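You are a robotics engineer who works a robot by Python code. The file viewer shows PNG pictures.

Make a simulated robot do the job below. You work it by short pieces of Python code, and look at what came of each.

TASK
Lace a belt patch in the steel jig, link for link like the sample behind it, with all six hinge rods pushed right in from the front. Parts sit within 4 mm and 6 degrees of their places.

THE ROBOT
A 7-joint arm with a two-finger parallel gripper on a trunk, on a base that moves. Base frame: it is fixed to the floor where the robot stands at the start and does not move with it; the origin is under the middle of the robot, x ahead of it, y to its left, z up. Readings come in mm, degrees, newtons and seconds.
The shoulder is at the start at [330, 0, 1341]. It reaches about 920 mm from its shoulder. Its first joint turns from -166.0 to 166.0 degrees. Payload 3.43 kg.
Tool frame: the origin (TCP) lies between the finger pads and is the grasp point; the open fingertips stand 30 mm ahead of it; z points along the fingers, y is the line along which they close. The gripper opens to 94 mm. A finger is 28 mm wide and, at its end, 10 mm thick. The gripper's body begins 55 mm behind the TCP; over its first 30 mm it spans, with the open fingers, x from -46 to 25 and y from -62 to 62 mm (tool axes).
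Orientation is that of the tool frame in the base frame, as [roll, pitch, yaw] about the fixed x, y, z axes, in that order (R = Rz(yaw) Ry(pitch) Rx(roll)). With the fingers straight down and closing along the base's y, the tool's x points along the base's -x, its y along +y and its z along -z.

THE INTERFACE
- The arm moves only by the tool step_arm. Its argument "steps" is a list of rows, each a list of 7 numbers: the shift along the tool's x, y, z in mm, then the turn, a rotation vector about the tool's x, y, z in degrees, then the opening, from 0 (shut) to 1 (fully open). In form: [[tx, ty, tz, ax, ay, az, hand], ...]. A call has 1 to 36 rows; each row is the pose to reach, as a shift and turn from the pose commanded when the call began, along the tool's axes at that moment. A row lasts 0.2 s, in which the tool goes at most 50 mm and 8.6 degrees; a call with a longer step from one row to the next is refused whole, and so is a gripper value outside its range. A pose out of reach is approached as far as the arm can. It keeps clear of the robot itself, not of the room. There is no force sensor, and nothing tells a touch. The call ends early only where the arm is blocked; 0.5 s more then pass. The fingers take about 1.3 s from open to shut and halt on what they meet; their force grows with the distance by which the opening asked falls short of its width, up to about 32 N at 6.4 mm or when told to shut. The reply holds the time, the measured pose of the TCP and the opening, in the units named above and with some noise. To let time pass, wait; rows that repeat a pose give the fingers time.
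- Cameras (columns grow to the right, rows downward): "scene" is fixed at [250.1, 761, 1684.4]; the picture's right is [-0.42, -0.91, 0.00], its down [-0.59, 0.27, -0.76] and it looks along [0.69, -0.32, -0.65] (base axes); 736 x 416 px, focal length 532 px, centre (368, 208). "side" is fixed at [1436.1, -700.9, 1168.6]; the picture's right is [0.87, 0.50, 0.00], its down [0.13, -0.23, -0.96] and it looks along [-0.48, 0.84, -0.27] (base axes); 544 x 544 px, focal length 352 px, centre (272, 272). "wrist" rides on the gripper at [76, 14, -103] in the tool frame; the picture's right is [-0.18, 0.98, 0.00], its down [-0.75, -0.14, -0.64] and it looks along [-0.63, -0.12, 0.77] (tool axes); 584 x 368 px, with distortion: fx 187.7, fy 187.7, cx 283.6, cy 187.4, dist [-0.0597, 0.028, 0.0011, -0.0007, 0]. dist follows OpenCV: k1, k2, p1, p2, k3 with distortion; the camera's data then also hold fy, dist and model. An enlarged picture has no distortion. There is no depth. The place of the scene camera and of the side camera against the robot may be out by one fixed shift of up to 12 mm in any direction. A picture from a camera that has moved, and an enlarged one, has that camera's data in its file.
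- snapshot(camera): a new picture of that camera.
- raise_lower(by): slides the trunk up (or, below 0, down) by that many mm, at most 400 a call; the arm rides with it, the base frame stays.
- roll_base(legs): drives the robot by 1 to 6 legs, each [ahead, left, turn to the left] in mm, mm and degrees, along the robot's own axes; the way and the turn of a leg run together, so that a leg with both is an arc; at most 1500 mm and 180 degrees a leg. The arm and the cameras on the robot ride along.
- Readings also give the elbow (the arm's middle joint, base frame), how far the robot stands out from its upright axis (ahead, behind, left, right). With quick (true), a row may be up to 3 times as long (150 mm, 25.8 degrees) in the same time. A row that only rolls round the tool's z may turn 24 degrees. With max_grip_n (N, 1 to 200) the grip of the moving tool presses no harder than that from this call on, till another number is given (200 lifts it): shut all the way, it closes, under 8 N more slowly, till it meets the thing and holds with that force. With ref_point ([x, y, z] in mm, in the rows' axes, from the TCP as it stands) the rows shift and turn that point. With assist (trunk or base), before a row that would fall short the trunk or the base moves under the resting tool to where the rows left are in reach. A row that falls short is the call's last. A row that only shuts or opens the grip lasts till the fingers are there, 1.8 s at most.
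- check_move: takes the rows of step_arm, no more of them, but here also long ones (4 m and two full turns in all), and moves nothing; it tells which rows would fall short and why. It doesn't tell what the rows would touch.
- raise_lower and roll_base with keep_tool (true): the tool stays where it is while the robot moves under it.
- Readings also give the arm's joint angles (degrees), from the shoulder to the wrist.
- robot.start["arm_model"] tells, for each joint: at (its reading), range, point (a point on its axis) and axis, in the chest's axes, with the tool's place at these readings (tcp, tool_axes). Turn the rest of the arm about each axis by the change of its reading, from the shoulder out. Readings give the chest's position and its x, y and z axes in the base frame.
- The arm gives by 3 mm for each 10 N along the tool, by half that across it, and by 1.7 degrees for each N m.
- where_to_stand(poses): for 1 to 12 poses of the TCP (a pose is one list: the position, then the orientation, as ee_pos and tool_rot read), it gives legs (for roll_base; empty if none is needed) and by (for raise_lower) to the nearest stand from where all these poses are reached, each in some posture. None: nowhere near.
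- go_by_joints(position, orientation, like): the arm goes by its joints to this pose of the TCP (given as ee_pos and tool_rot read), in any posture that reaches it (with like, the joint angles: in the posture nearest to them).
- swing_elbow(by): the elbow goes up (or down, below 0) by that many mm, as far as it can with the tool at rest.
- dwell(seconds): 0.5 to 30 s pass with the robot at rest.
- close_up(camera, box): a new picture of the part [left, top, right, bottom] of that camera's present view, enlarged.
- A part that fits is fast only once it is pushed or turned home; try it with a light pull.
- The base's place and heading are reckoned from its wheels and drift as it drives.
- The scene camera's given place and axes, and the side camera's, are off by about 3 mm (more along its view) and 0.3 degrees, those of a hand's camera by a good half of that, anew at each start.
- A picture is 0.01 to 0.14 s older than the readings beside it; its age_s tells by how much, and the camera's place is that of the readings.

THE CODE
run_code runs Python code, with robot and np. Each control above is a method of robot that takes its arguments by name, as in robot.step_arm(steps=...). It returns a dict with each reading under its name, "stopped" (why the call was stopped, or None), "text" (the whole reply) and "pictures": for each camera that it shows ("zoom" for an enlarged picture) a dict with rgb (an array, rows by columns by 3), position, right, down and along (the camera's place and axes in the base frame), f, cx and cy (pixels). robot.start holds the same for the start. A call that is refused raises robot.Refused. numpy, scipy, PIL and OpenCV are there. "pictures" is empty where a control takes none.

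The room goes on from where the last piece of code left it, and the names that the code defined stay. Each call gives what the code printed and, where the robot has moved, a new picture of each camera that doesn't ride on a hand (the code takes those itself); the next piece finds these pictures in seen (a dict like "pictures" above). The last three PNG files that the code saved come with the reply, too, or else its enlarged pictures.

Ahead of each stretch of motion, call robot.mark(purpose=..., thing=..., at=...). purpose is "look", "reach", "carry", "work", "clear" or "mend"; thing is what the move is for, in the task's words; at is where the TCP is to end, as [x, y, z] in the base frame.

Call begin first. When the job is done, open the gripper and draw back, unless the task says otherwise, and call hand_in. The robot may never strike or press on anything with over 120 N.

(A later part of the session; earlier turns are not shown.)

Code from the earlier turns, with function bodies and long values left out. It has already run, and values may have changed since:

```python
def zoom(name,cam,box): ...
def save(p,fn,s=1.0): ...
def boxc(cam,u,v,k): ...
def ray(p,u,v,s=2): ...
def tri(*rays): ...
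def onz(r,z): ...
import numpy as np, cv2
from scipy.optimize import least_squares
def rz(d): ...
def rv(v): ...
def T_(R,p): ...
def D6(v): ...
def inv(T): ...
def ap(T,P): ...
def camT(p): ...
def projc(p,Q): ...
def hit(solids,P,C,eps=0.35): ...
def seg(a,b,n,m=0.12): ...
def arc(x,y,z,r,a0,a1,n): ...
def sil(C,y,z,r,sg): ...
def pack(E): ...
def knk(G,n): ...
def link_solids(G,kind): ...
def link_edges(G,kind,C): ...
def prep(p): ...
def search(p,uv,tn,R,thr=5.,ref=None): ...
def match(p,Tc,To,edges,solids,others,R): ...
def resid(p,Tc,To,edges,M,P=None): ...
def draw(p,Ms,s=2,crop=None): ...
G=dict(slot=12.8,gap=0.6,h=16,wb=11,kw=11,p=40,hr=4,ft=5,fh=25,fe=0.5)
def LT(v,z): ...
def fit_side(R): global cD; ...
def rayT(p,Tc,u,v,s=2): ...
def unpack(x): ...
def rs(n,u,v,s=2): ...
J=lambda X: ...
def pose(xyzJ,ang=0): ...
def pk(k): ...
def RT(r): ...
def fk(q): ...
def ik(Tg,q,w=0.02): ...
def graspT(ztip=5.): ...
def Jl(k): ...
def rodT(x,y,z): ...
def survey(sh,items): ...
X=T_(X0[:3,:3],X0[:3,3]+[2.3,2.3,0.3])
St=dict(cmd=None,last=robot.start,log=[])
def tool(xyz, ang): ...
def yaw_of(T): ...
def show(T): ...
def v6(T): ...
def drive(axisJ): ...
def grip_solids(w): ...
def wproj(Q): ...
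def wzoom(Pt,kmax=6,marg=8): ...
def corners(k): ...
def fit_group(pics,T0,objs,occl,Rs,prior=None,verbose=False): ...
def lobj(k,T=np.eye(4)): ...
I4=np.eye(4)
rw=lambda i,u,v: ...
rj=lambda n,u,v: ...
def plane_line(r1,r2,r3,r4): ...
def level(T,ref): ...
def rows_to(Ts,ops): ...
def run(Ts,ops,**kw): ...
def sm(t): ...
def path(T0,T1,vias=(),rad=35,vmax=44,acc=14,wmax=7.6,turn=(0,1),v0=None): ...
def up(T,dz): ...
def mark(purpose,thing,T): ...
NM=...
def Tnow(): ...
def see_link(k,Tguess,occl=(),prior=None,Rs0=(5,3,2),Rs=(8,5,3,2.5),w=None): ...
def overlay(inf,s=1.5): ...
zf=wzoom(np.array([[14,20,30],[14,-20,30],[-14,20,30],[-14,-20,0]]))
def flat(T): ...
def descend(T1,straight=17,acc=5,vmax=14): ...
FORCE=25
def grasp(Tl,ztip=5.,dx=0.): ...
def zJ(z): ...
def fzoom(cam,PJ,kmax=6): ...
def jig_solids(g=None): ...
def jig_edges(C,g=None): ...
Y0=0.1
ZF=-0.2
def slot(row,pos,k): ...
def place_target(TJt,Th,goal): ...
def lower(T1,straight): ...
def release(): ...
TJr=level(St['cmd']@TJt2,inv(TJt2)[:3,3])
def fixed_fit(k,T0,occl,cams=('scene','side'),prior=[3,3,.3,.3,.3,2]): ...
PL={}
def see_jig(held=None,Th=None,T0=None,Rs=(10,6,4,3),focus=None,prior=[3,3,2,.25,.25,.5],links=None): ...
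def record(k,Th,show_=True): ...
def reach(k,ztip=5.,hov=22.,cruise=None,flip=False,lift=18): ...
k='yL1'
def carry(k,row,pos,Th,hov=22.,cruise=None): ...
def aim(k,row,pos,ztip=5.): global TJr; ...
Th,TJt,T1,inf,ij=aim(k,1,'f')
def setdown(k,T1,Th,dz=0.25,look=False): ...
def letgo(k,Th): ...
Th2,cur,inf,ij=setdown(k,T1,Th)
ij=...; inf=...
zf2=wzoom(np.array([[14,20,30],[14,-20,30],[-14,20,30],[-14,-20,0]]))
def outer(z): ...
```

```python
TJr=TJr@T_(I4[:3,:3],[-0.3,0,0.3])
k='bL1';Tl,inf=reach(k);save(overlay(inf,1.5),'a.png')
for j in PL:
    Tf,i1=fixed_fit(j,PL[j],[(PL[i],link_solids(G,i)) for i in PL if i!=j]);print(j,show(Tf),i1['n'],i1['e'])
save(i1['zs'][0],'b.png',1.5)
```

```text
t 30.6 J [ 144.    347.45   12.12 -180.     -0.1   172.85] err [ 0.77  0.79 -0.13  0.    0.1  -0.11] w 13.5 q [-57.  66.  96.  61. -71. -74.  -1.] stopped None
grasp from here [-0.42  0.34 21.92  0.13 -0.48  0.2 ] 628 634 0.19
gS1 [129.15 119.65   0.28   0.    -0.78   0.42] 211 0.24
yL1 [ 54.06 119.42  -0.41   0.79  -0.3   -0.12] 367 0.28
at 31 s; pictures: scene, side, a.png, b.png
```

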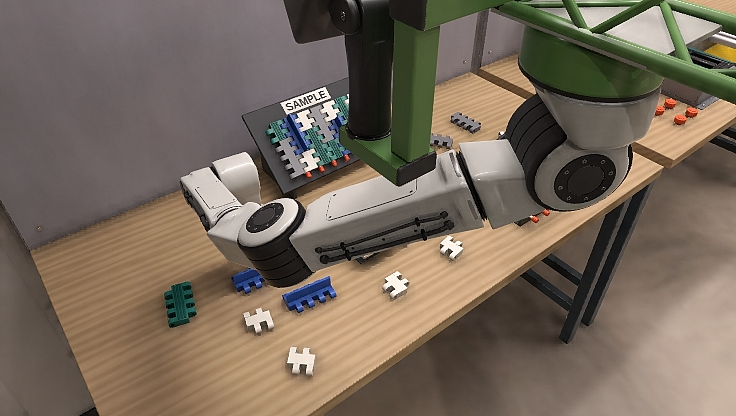

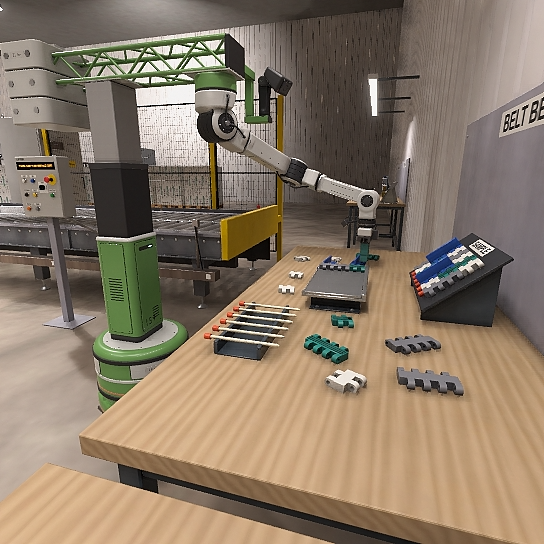

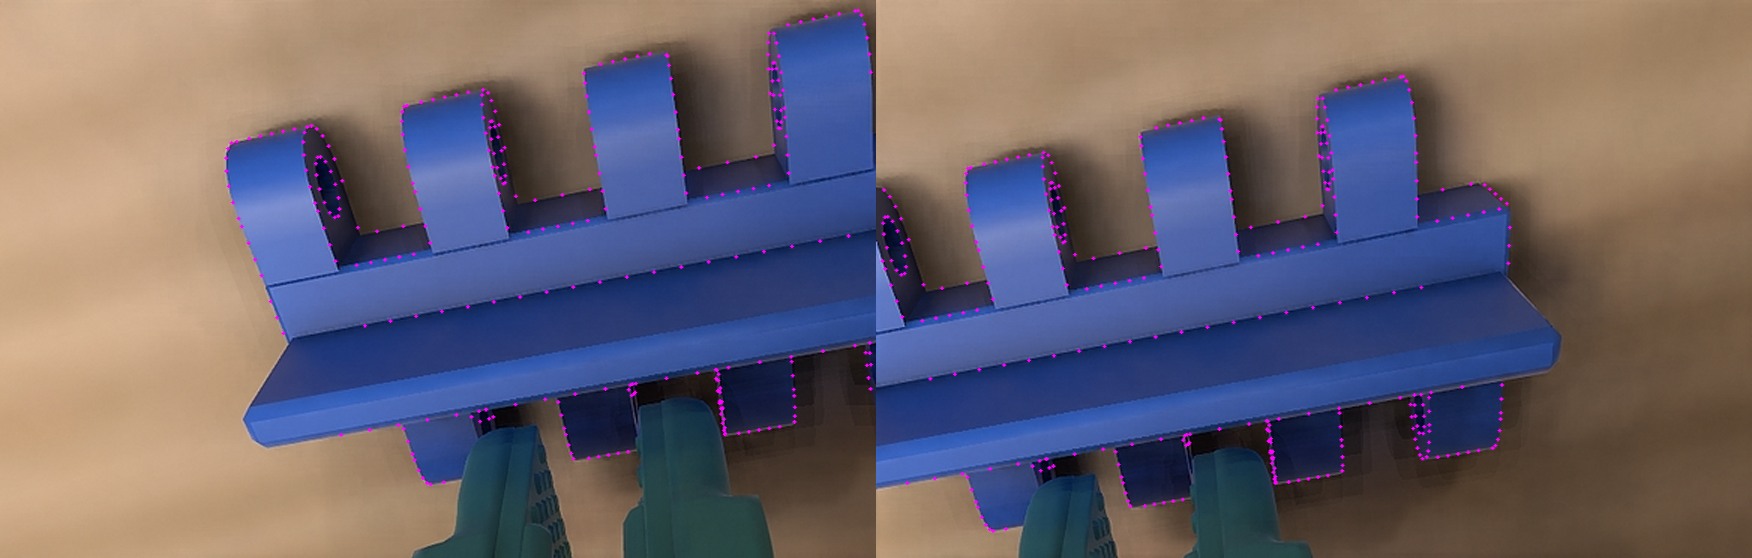

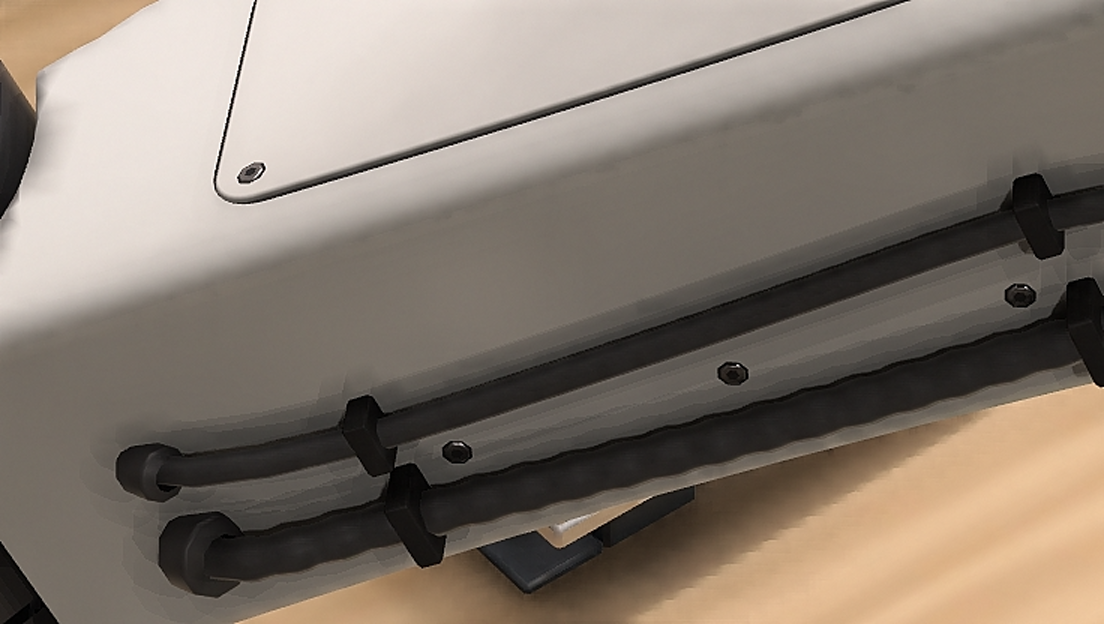

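```python
XC=78.6
def grasp(k,Tl,ztip=5.,dx=0.):
    T1=flat(St['cmd']@Tl@T_(np.eye(3),[dx,0,0])@graspT(ztip));Ts=descend(T1,straight=13,acc=4,vmax=9)
    r=run(Ts+[T1],[St['open']]*len(Ts)+[0.],max_grip_n=FORCE)
    Th,inf=see_link(k,inv(graspT(ztip)),Rs0=(3,2),prior=[3,3,2,1,1,2]);d=v6(graspT(ztip)@Th);print('gripped',d,inf['n'],inf['e'])
    if not(9<r['grip_width']<11.5) or np.abs(d[:3]).max()>2 or np.abs(d[3:]).max()>2.5: save(overlay(inf,1.5),'a.png');raise RuntimeError('grip is off')
    return Th
Th=grasp(k,Tl)
r=carry(k,2,'b',inv(graspT(5)))
Th,TJt,T1,inf,ij=aim(k,2,'b')
def gaps(k,TJt,Th,ij):
    "re-measure the neighbours in the same pictures"
    occ=[(I4,grip_solids(St['last']['grip_width'])),(Th,link_solids(G,k)),(TJt,jig_solids())];y=(inv(TJt)@Th)[1,3]
    for j in PL:
        if j!=k and abs(PL[j][1,3]-y)<50:
            Tj,i2=fit_group([(z,X) for z in ij['zs']],TJt@PL[j],[lobj(j)],occ+[(TJt@PL[i],link_solids(G,i)) for i in PL if i not in(j,k)],[5,3,3],prior=[2,2,.01,.01,.01,2])
            print('  nb',j,show(inv(TJt)@Tj)[[0,1,5]],'was',show(PL[j])[[0,1,5]],i2['n'],i2['e'])
gaps(k,TJt,Th,ij)
save(overlay(inf,1.5),'a.png');save(overlay(ij,1),'b.png')
```

```text
t 32.7 J [ 144.14  345.97   -8.68 -179.9    -0.1   172.35] err [ 0.85 -1.01 -1.26  0.1   0.1   0.2 ] w 10.6 q [-56.  64.  95.  57. -70. -72.   1.] stopped None
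gripped [ 0.03  0.35 -0.23 -0.74  0.22  0.36] 510 0.2
t 36.5 J [  97.13   54.3    56.82 -179.5     0.     90.15] err [ 0.9  -0.37 -0.02  0.5  -0.   -0.15] w 10.5 q [-35.  70. 100.  83. -71. -78.  38.] stopped None
in hand [ 0.02  0.37 -0.27 -0.63  0.19  0.32] 482 0.19
held in J [103.99  80.52  21.01  -0.44   0.44   0.45] 1186 1217 0.22 shift [-0.31  0.11  0.31 -0.18 -0.25 -0.13]
move [-0.37 -0.46 21.21  0.    0.    0.45]
  nb gS1 [128.93 120.18   0.58] was [128.93 120.17   0.63] 301 0.27
  nb yL1 [ 53.81 119.83  -0.14] was [ 53.81 119.81  -0.15] 761 0.17
at 37 s; pictures: scene, side, a.png, b.png
```

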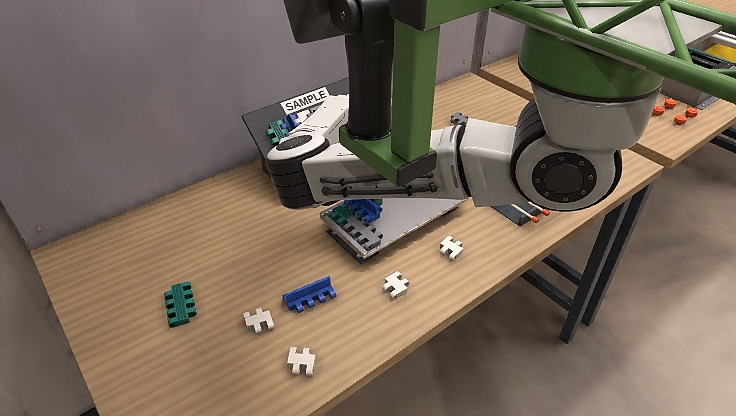

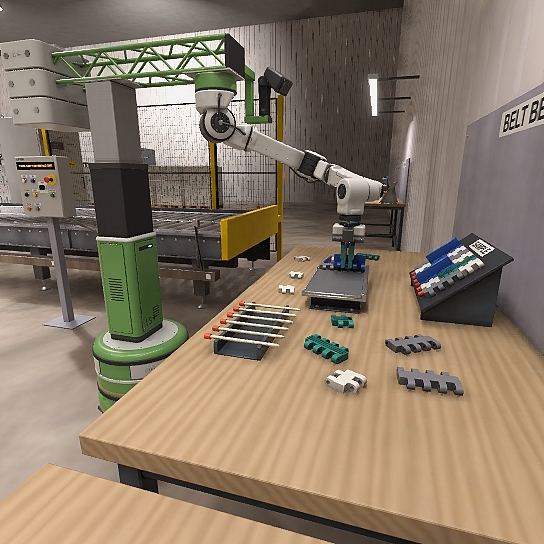

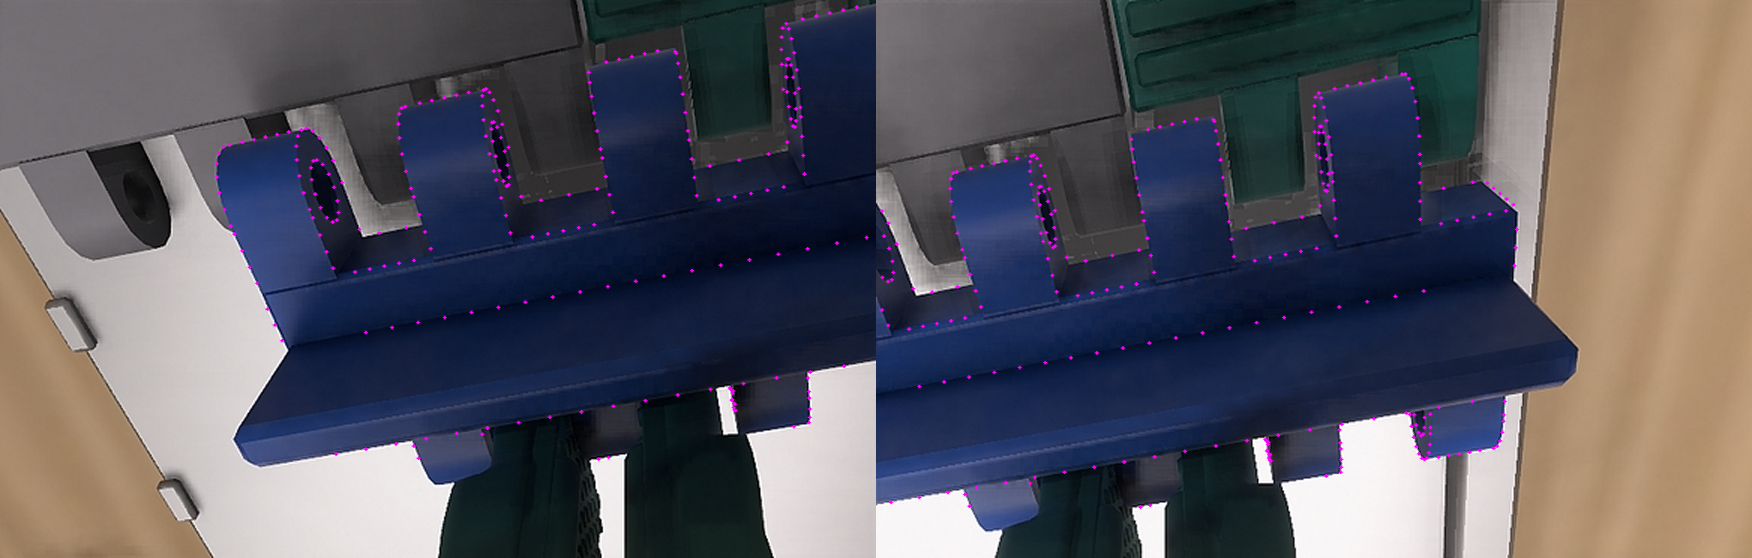

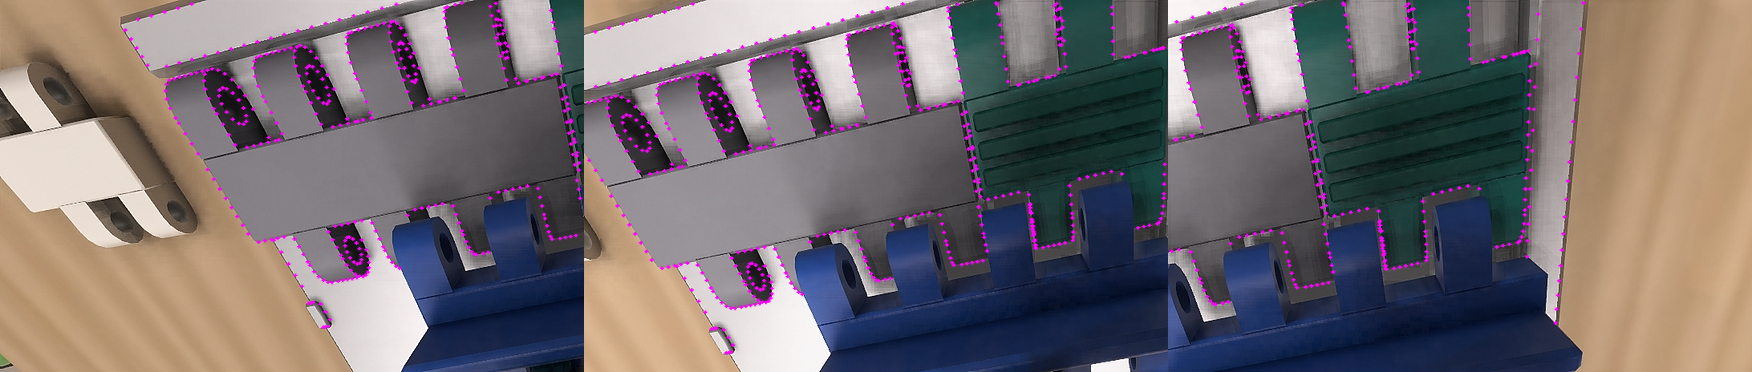

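```python
def finish(k,row,pos,T1,Th,dz=.25):
    Th2,cur,inf,ij=setdown(k,T1,Th,dz)
    sl=v6(inv(Th)@Th2)
    if abs(cur[2,3]-ZF)<1.3 and np.linalg.norm((cur[:2,3]-slot(row,pos,k)[:2,3]))<1.1 and np.abs(sl[3:]).max()<1.5:
        inf,ij=letgo(k,Th2);save(overlay(inf,1.5),'c.png');return True
    save(overlay(inf,1.5),'a.png');save(overlay(ij,1),'b.png');raise RuntimeError('not seated as expected')
finish(k,2,'b',T1,Th)
```

```text
t 37.9 J [  96.36   52.02   36.82 -179.7    -0.3    89.45] err [-1.01 -0.68 -0.98  0.3   0.3   0.1 ] w 10.5 q [-34.  69. 102.  81. -70. -76.  38.] stopped None
slip in hand [ 0.01  0.07  0.01 -0.   -0.02  0.04] down at [103.24  80.25   0.19  -0.1    0.17   0.02] 0.25 0.22 shift [ 0.13  0.07  1.12 -0.52  0.   -0.11]
t 38.7 J [  97.67   52.73   36.02 -179.7    -0.3    89.45] err [-0.3   0.63 -0.18  0.3   0.3   0.1 ] w 13.4 q [-34.  69. 102.  81. -70. -76.  38.] stopped None
placed bL1 [103.37  80.02  -0.34  -0.23   0.05  -0.11] 0.29 0.22 shift [-0.03  0.13  0.5  -0.51  0.   -0.11]
at 39 s; pictures: scene, side, c.png
```

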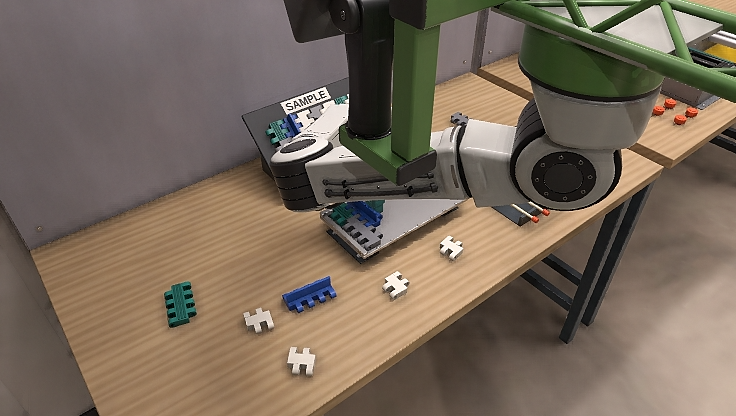

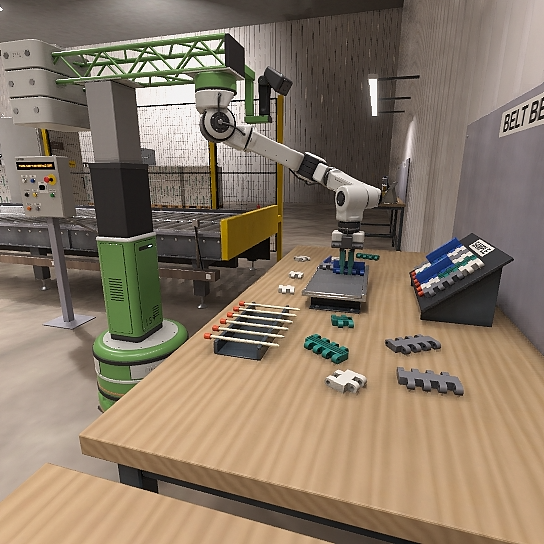

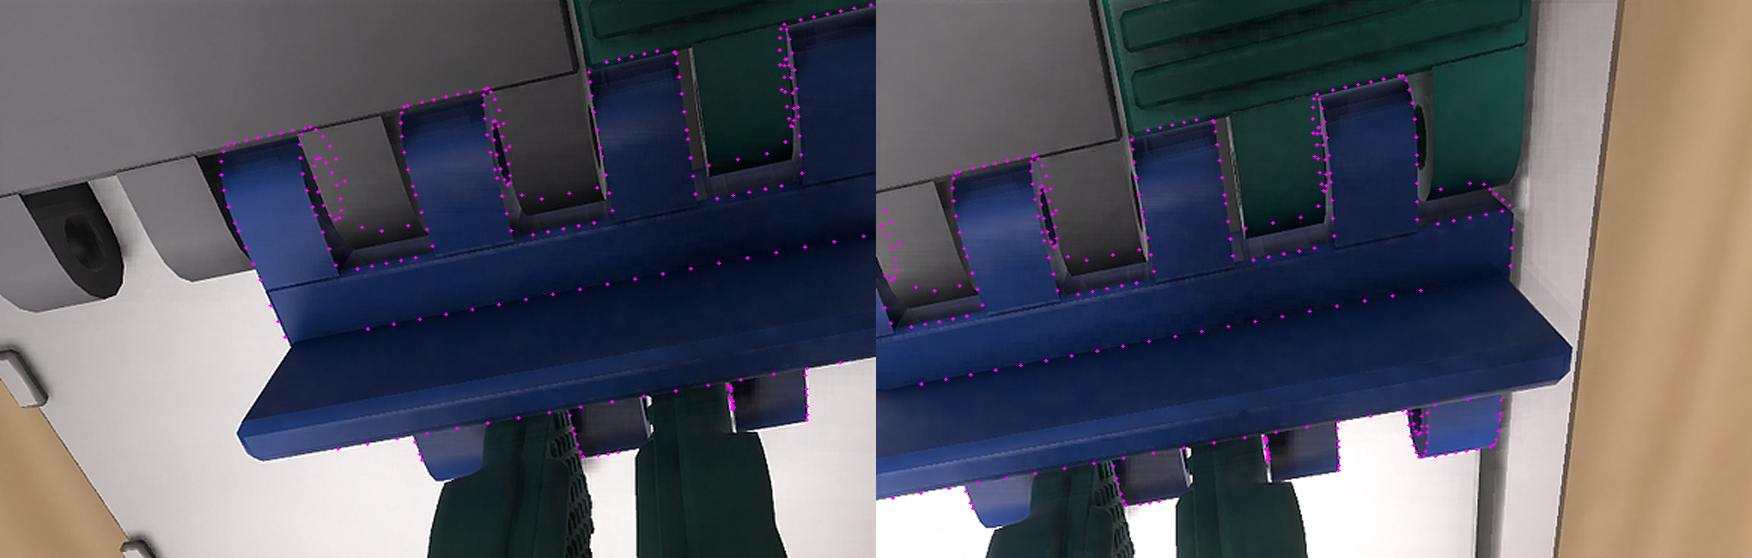

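```python
ROW={'gS1':(1,'b'),'yL1':(1,'f'),'bL1':(2,'b')}
def xnom(k,pos): return {'b':25,'f':-25}[pos] if k[1]=='L' else {'b':50,'f':-50}[pos]
def hl_(k): return 49.5 if k[1]=='L' else 24.5
GOAL={}
def plan_goal(k,row,pos):
    xn=xnom(k,pos);lo=[2.1+hl_(k)];hi=[154.8-hl_(k)];ys=[]
    for j,T in PL.items():
        rj,pj=ROW[j];yw=np.radians(yaw_of(T))
        if rj==row:
            if pj=='b': hi.append(T[0,3]-hl_(j)-hl_(k)-abs(yw)*11)
            else: lo.append(T[0,3]+hl_(j)+hl_(k)+abs(yw)*11)
        if rj==row-1 and abs(xnom(j,pj)-xn)<hl_(j)+hl_(k)+3:
            c=T[0,3]+20*yw-xnom(j,pj)+xn;ov=abs(xnom(j,pj)-xn)<hl_(j)+hl_(k)-3
            if ov or pos=='b': lo.append(c-1.4)
            if ov or pos=='f': hi.append(c+1.4)
            if ov: ys.append(T[1,3]-40)
    a,b=max(lo),min(hi);x=(a+b)/2;want=78.5+xn+(.25 if pos=='b' else -.25)
    m=min((b-a)/2,1.15);x=np.clip(want,a+m,b-m)
    yn=Y0+120-40*(row-1);y=(yn*2+np.mean(ys))/3 if ys else yn
    print('goal',k,round(x,2),round(y,2),'margins',round(x-a,2),round(b-x,2));ROW[k]=(row,pos);GOAL[k]=T_(np.eye(3),[x,y,ZF])
def slot(row,pos,k): return GOAL[k]
def nb_occl(k,TJt): return [(TJt@PL[j],link_solids(G,j)) for j in PL if j!=k and np.linalg.norm(PL[j][:2,3]-GOAL[k][:2,3])<110]+[(TJt,jig_solids())]
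def setdown(k,T1,Th,dz=0.25):
    T1=up(T1,dz);Ts=descend(T1,straight=17,acc=4,vmax=9);mark('carry',NM[k[:2]],T1);run(Ts,0.)
    TJt,ij=see_jig(k,Th);Th2,inf=see_link(k,Th,occl=nb_occl(k,TJt),Rs0=None,prior=[3,3,2,1,1,2]);cur=inv(TJt)@Th2
    print('slip in hand',v6(inv(Th)@Th2),'down at',show(cur),inf['e'],ij['e'],'shift',v6(inv(TJr)@St['cmd']@TJt));St['TJt']=TJt
    return Th2,cur,inf,ij
def record(k,Th):
    TJt,ij=see_jig(k,Th,T0=St['TJt'],Rs=(6,4,3));Tl,inf=see_link(k,Th,occl=nb_occl(k,TJt),Rs0=None,Rs=(12,8,5,3,2.5),prior=[3,3,2,.3,.3,2])
    T=inv(TJt)@Tl;PL[k]=T_(rz(yaw_of(T)),[T[0,3],T[1,3],ZF]);print('placed',k,show(T),inf['e'],ij['e']);return inf,ij
def carry(k,row,pos,Th,hov=22.,cruise=None,off=(0,0,0)):
    if cruise is None: cruise=58 if any(j[0]=='b' for j in PL) else 44
    Tp=flat(TJr@slot(row,pos,k)@inv(Th));T1=up(Tp,hov);T1[:3,3]+=TJr[:3,:3]@np.array(off,float);T0=St['cmd'];zc=Tp[2,3]+cruise
    Ts=path(T0,T1,vias=[[*T0[:2,3],zc],[*T1[:2,3],zc]],rad=[(45,50),(35,min(cruise-hov-10,12))],turn=(35,25),acc=12)
    c=robot.check_move(steps=rows_to(Ts,[0]*len(Ts)))
    if not c['text'].startswith('every'): print(c['text']);raise RuntimeError('reach')
    mark('carry',NM[k[:2]],Tp);return run(Ts,0.)
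k='wS2';plan_goal(k,2,'f')
Tl,inf=reach(k);save(overlay(inf,1.5),'a.png')
```

```text
goal wS2 28.35 80.0 margins 0.99 0.99
t 42.3 J [ -99.33  372.56   11.72 -179.8     0.1   136.95] err [ 1.59 -0.01  0.27  0.2  -0.1   0.29] w 13.4 q [-95.  72. 118. 106. -64. -70.  23.] stopped None
grasp from here [ 1.21  0.11 21.99 -0.11 -0.26 -0.22] 189 191 0.2
at 42 s; pictures: scene, side, a.png
```

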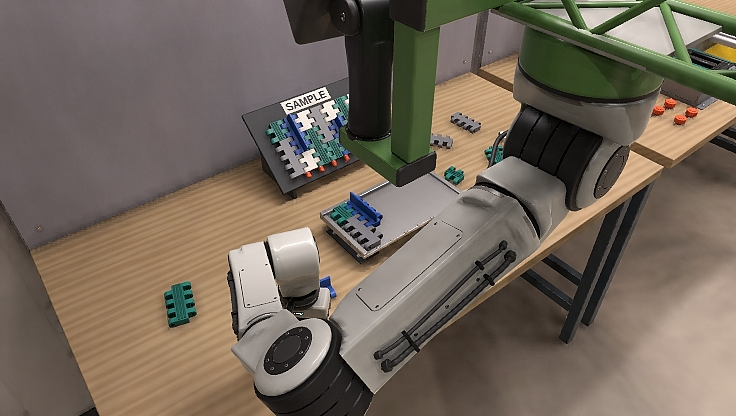

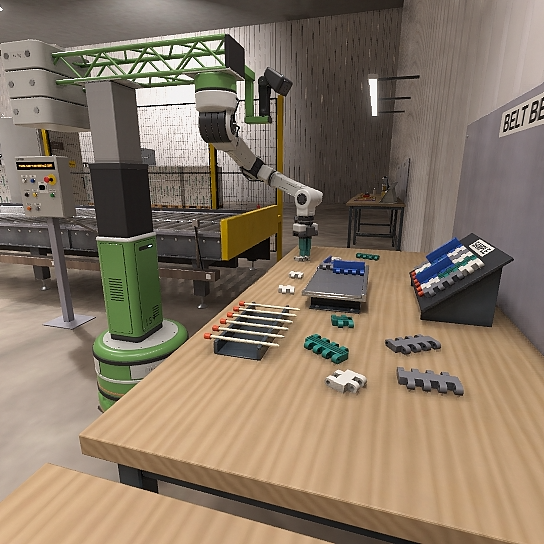

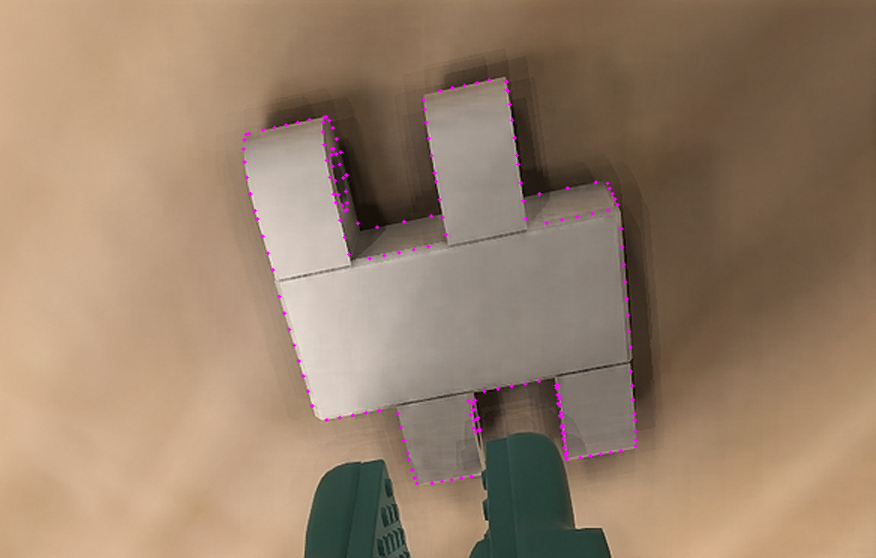

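```python
Th=grasp(k,Tl)
r=carry(k,2,'f',inv(graspT(5)),hov=24,off=(-1.5,0,0))
Th,TJt,T1,inf,ij=aim(k,2,'f');gaps(k,TJt,Th,ij)
save(overlay(inf,1.5),'a.png');save(overlay(ij,1),'b.png')
```

```text
t 44.6 J [ -99.67  371.61   -9.48 -179.8     0.1   137.25] err [-0.   -1.05 -0.52  0.2  -0.1   0.21] w 10.3 q [-94.  70. 119. 103. -62. -69.  23.] stopped None
gripped [ 0.13 -0.32 -0.89 -0.25  0.09 -0.14] 149 0.18
t 48.2 J [ 18.31  52.66  59.62 180.    -0.1   90.05] err [-0.64 -2.29 -0.82  0.    0.1  -0.05] w 10.3 q [-41.  70. 105. 100. -67. -80.  26.] stopped None
in hand [ 0.18 -0.31 -0.98 -0.13 -0.01 -0.04] 148 0.19
held in J [26.13 79.29 22.8   0.24 -0.2   0.18] 1255 1293 0.21 shift [ 0.53  0.36  0.62 -0.37  0.2  -0.22]
move [ 0.72  2.14 23.    0.    0.    0.18]
  nb gS1 [128.9  120.06   0.55] was [128.93 120.17   0.63] 137 0.23
  nb yL1 [ 53.81 119.84  -0.1 ] was [ 53.81 119.81  -0.15] 486 0.22
  nb bL1 [103.37  80.05  -0.16] was [103.37  80.02  -0.11] 579 0.18
at 48 s; pictures: scene, side, a.png, b.png
```

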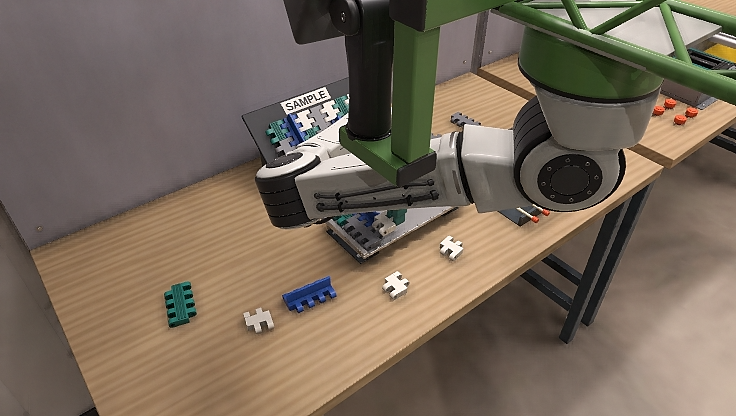

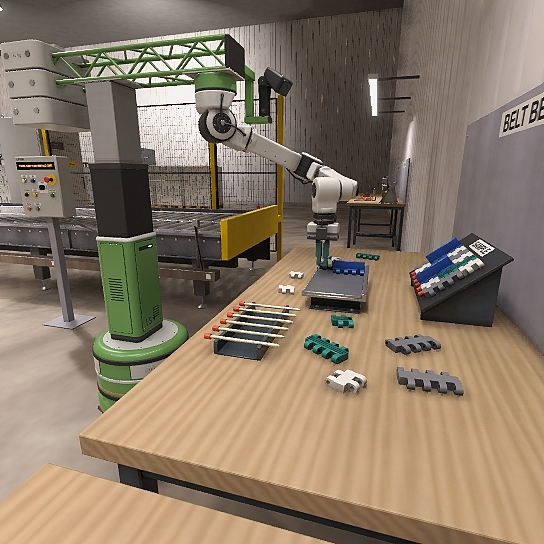

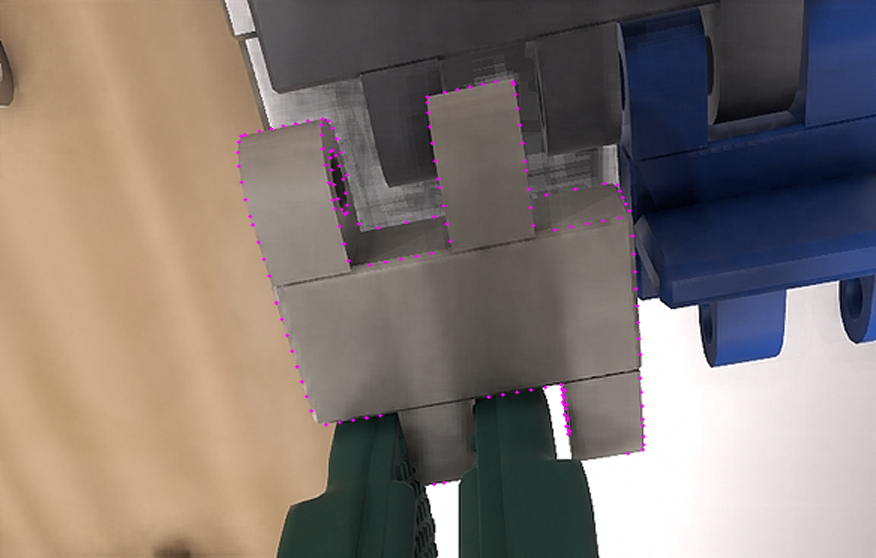

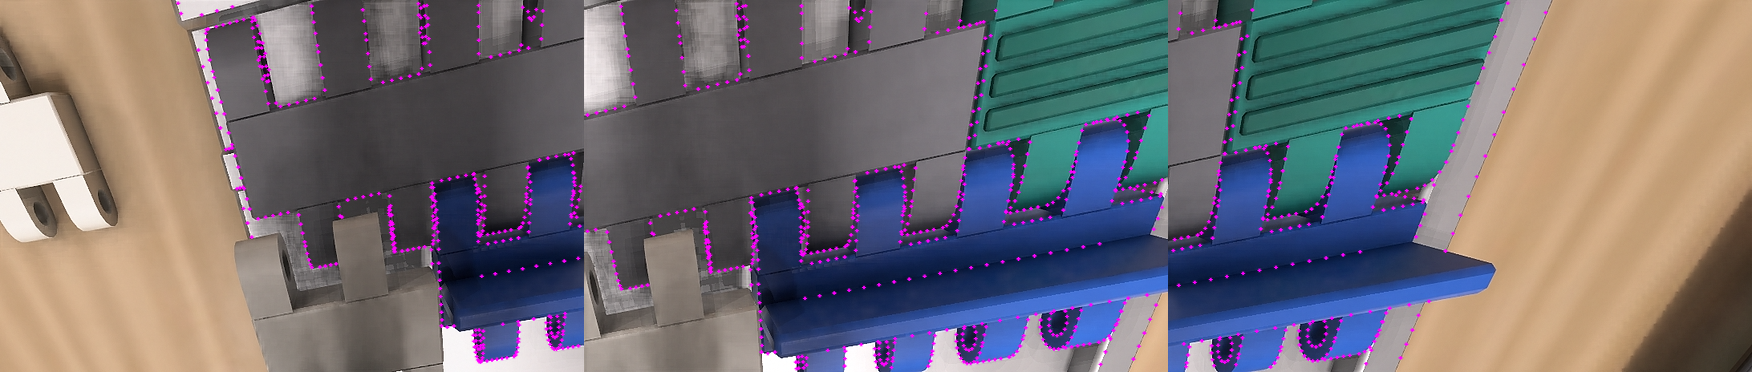

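```python
def stage(k,T1,Th,z=18.):
    T2=up(T1,z);mark('carry',NM[k[:2]],T1);run(path(St['cmd'],T2,acc=3,vmax=6),0.)
    TJt,ij=see_jig(k,Th);cur=inv(TJt)@Th;print('at rim',show(cur),ij['e'])
    T1n=place_target(TJt,Th,GOAL[k]);d=v6(inv(St['cmd'])@T1n);print('left to go',d)
    if np.hypot(d[0],d[1])<.25: T1n=up(St['cmd'],-d[2])
    return T1n
_desc=descend
def descend(T1,straight=17,acc=5,vmax=14):
    d=St['cmd'][2,3]-T1[2,3]
    if d<straight+3:
        if np.linalg.norm(St['cmd'][:2,3]-T1[:2,3])<.05: return path(St['cmd'],T1,acc=acc,vmax=vmax)
        Tm=up(T1,d-.8);return [Tm]+path(Tm,T1,acc=acc,vmax=vmax)
    return _desc(T1,straight,acc,vmax)
T1=stage(k,T1,Th)
finish(k,2,'f',T1,Th,dz=.6)
```

```text
t 49.1 J [  21.9    54.65   55.02 -179.8     0.     89.65] err [ 0.62 -0.85 -1.22  0.2   0.    0.17] w 10.3 q [-41.  69. 105.  99. -67. -80.  27.] stopped None
at rim [28.68 80.09 18.18  0.25 -0.14 -0.28] 0.24
left to go [-0.12 -0.2  18.38  0.    0.   -0.28]
t 50.2 J [  21.87   53.32   37.72 -179.8     0.     89.65] err [-0.71 -0.86 -1.7   0.2   0.    0.17] w 10.3 q [-40.  68. 106.  97. -65. -78.  28.] stopped None
slip in hand [ 0.01  0.32  0.34 -0.37 -0.03 -0.11] down at [29.06 80.31  0.3   0.04 -0.25 -0.46] 0.24 0.42 shift [ 0.38  0.35  0.95 -0.55  0.21  0.13]
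t 50.9 J [  21.     54.36   35.72 -179.8     0.     89.65] err [ 0.33 -1.74  0.3   0.2   0.    0.17] w 14.6 q [-41.  68. 106.  98. -65. -78.  28.] stopped None
placed wS2 [28.46 80.78 -0.57  0.08 -0.12 -0.32] 0.22 0.42
at 51 s; pictures: scene, side, c.png
```

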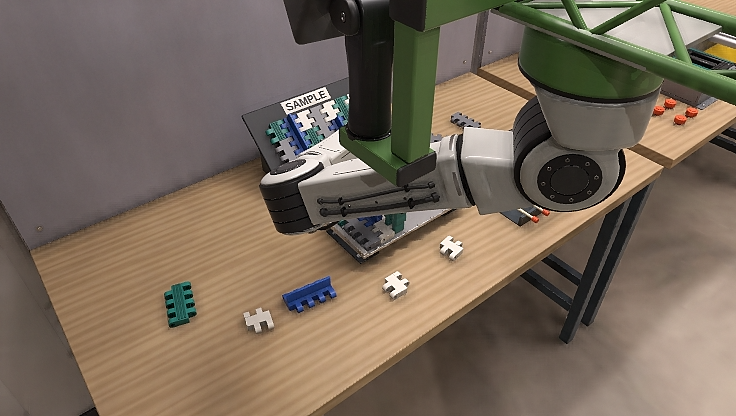

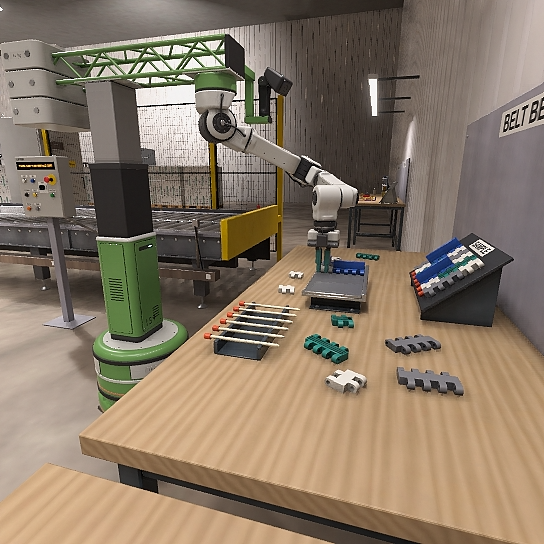

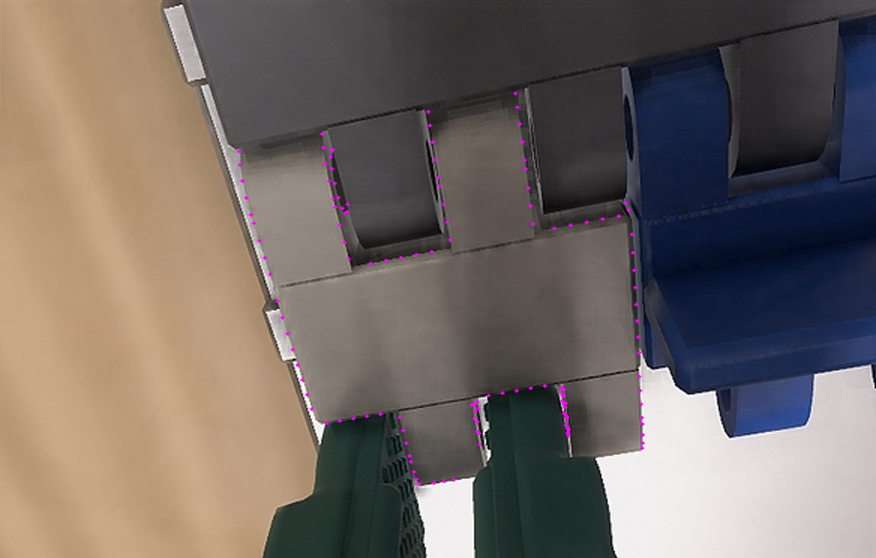

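```python
def joint(zs,TJt,names,occ,Rs=(6,4,3,3),upd=True):
    P0={j:np.array([PL[j][0,3],PL[j][1,3],yaw_of(PL[j])]) for j in names};cur={j:P0[j].copy() for j in names};T=TJt.copy()
    for R in Rs:
        objs=[(None,I4,jig_edges,jig_solids())]+[(j,LT(cur[j],ZF) if j in names else PL[j],lambda C,j=j:link_edges(G,j,C),link_solids(G,j)) for j in PL]
        Ms=[]
        for z in zs:
            for j,To,ed,so in objs:
                if j is not None and j not in names: continue
                M=match(z,X,T@To,ed,so,occ+[(T@T2,s2) for j2,T2,_,s2 in objs if j2!=j and(j is None or j2 is None or abs(T2[1,3]-To[1,3])<90)],R)
                if len(M['idx']): Ms.append((z,j,M,ed(M['C'])[0]))
        def f(v):
            Tn=T@D6(v[:6]);c={j:v[6+3*i:9+3*i] for i,j in enumerate(names)}
            return np.concatenate([resid(z,X,Tn if j is None else Tn@LT(c[j],ZF),None,M,P) for z,j,M,P in Ms]+[v6(inv(TJt)@Tn)/[2,2,2,.3,.3,.3]]+[(c[j]-P0[j])/.4 for j in names])
        s=least_squares(f,np.r_[np.zeros(6),np.concatenate([cur[j] for j in names])],loss='cauchy',f_scale=max(R/4,.6));T=T@D6(s.x[:6]);cur={j:s.x[6+3*i:9+3*i] for i,j in enumerate(names)}
    print('joint e',round(np.median(np.abs(s.fun)),2),'jig pts',sum(len(M['idx']) for z,j,M,P in Ms if j is None),'frame change',v6(inv(TJt)@T))
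    for j in names:
        print('  ',j,cur[j],'change',cur[j]-P0[j],sum(len(M['idx']) for z,jj,M,P in Ms if jj==j))
        if upd: PL[j]=LT(cur[j],ZF)
    return T,Ms
T0=St['TJt'];y=inv(T0)[1,3]
zs=[wzoom(ap(T0,[[x0,y-5,8],[x0,y+100,8],[x1,y-5,8],[x1,y+100,8]]),marg=2) for x0,x1 in((-5,50),(50,110),(110,168))]
T,Ms=joint(zs,T0,list(PL),[(I4,grip_solids(14.6))])
save(np.hstack([draw(z,[m[2] for m in Ms if m[0] is z],1.5) for z in zs[:2]]),'a.png')
```

```text
joint e 0.22 jig pts 72 frame change [ 0.43 -0.66 -0.14  0.15 -0.11 -0.06]
   gS1 [128.93 120.13   0.69] change [-0.   -0.04  0.06] 130
   yL1 [ 53.92 119.95  -0.17] change [ 0.11  0.15 -0.02] 584
   bL1 [103.75  80.2   -0.32] change [ 0.38  0.19 -0.21] 629
   wS2 [28.52 81.   -0.48] change [ 0.05  0.22 -0.16] 255
at 51 s; pictures: a.png
```

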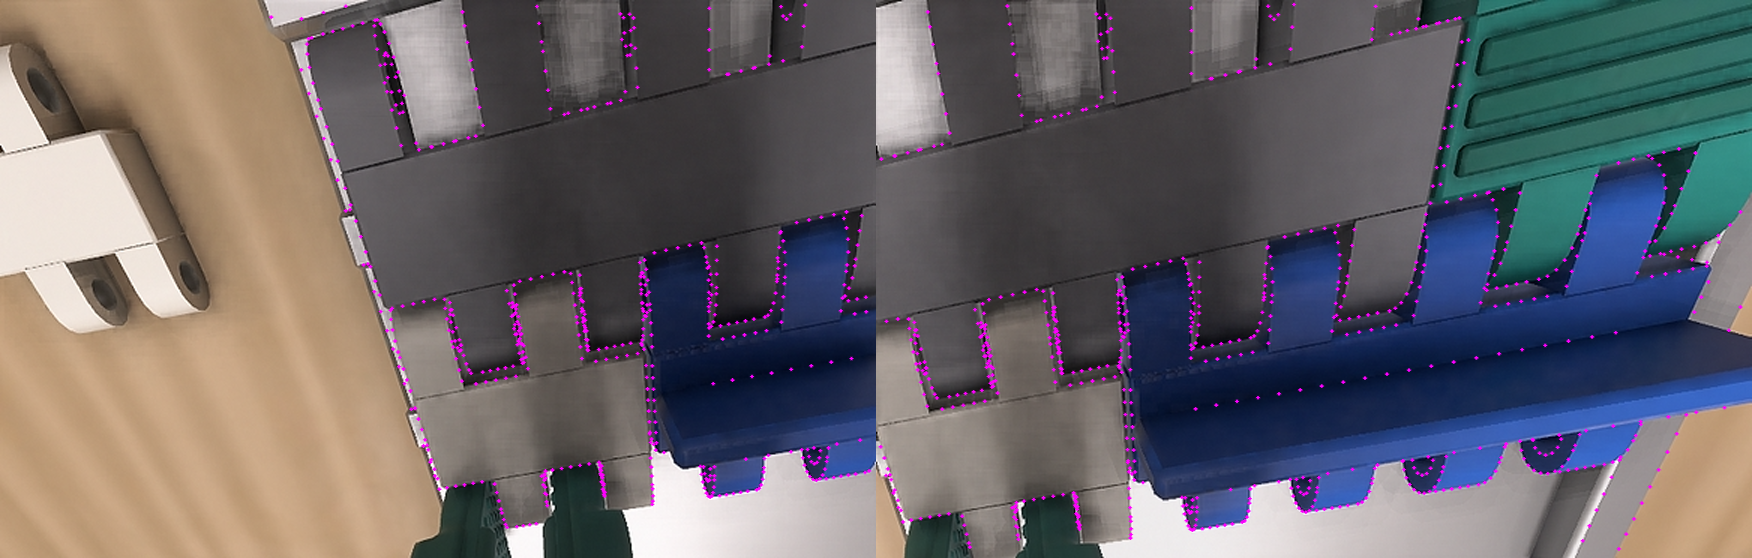

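```python
def fetch(k,row,pos,ztip=5.,off=(0,0,0),hov=22.,flip=False):
    plan_goal(k,row,pos)
    Tl,inf=reach(k,ztip,flip=flip);d=v6(Tl@graspT(ztip))
    if inf['e']>.35 or np.hypot(d[0],d[1])>4.5 or abs(d[2]-22)>3: save(overlay(inf,1.5),'a.png');raise RuntimeError('link not where expected')
    w=St['last']['grip_width'];dx=0
    if w>14.0:
        if k[1]=='L': raise RuntimeError('too wide for a long link')
        dx=-(w-13.6)/2
    Th=grasp(k,Tl,ztip,dx)
    carry(k,row,pos,inv(graspT(ztip)),hov=hov,off=off)
    Th,TJt,T1,inf,ij=aim(k,row,pos,ztip);gaps(k,TJt,Th,ij)
    save(overlay(inf,1.5),'a.png');save(overlay(ij,1),'b.png');return Th,TJt,T1,ij
TJr=TJr@T_(I4[:3,:3],[0.2,0.1,0.4])
k='wS1';Th,TJt,T1,ij=fetch(k,3,'b')
```

```text
goal wS1 128.75 40.13 margins 1.51 1.29
t 54.7 J [  39.82  397.5    13.22 -179.8    -0.2   164.85] err [ 1.32 -0.28 -1.23  0.2   0.2  -0.1 ] w 14.6 q [-76.  66. 103.  80. -68. -75.   6.] stopped None
grasp from here [ 0.07  0.15 22.28  0.1  -1.22 -0.1 ] 189 189 0.24
t 57.1 J [  40.04  396.31  -10.18 -179.8    -0.2   164.75] err [ 0.73 -1.02 -0.12  0.2   0.2   0.11] w 10.4 q [-76.  64. 103.  77. -67. -73.   8.] stopped None
gripped [ 0.13  0.4   0.   -1.21  0.45 -0.3 ] 151 0.27
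t 61.0 J [121.63  12.62  57.92 180.     0.1   89.85] err [-0.82 -0.87 -1.12  0.   -0.1   0.15] w 10.4 q [-27.  70.  99.  76. -73. -77.  38.] stopped None
in hand [ 0.23  0.48 -0.02 -0.49  0.06 -0.28] 147 0.25
held in J [128.52  40.41  22.37  -0.65  -0.06  -0.34] 1715 1733 0.22 shift [ 0.46  0.13 -0.46  0.17  0.11  0.06]
move [-0.31  0.4  22.57  0.    0.   -0.34]
  nb bL1 [103.76  80.2   -0.32] was [103.75  80.2   -0.32] 809 0.18
  nb wS2 [28.5  80.99 -0.47] was [28.52 81.   -0.48] 367 0.18
at 61 s; pictures: scene, side, a.png, b.png
```

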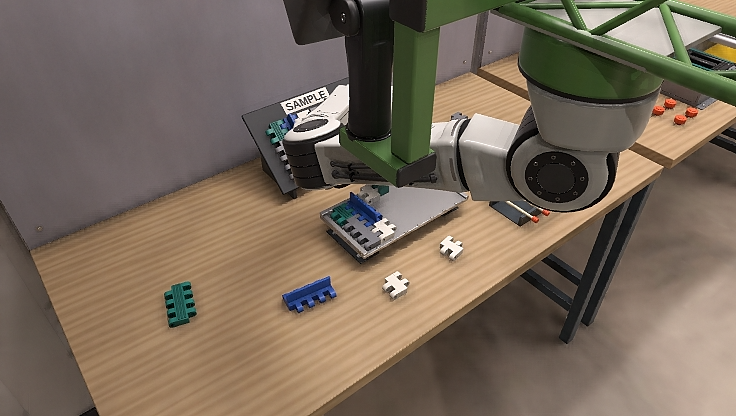

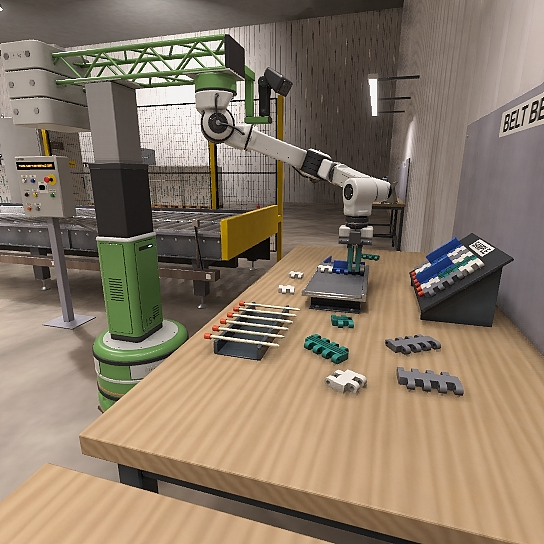

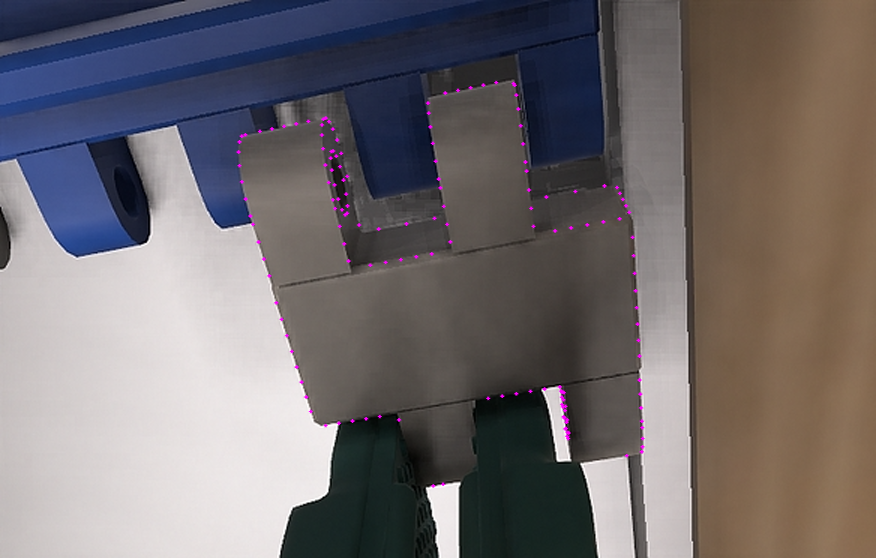

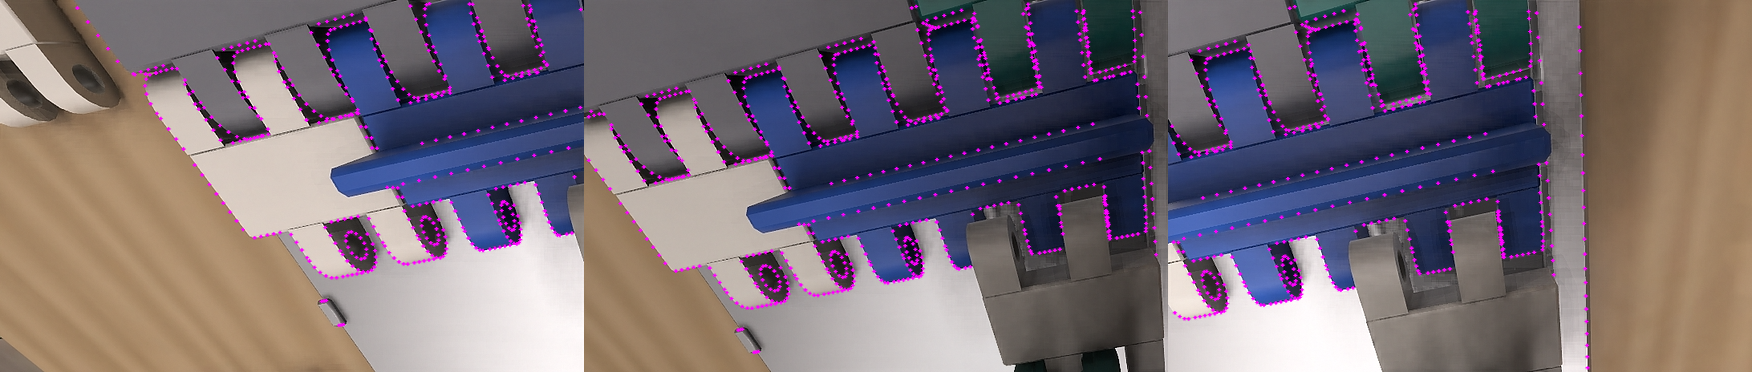

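```python
OPEN=13.7/94
finish(k,3,'b',T1,Th,dz=.5)
```

```text
t 62.3 J [ 120.98   12.47   35.22 -180.      0.1    89.95] err [-0.64 -1.92 -0.49  0.   -0.1   0.4 ] w 10.4 q [-26.  68.  99.  73. -72. -76.  39.] stopped None
slip in hand [-0.01  0.21  0.2  -0.24  0.05 -0.02] down at [129.12  40.54  -0.09  -0.87  -0.02  -0.35] 0.21 0.21 shift [ 0.35 -0.85  0.16  0.14  0.12  0.38]
t 63.2 J [ 121.27   12.4    35.42 -180.      0.1    90.55] err [-0.71 -1.63 -0.69 -0.   -0.1  -0.2 ] w 13.2 q [-26.  68.  99.  73. -71. -76.  38.] stopped None
placed wS1 [129.    39.79  -0.4   -0.78   0.03   1.62] 0.28 0.22
at 63 s; pictures: scene, side, c.png
```

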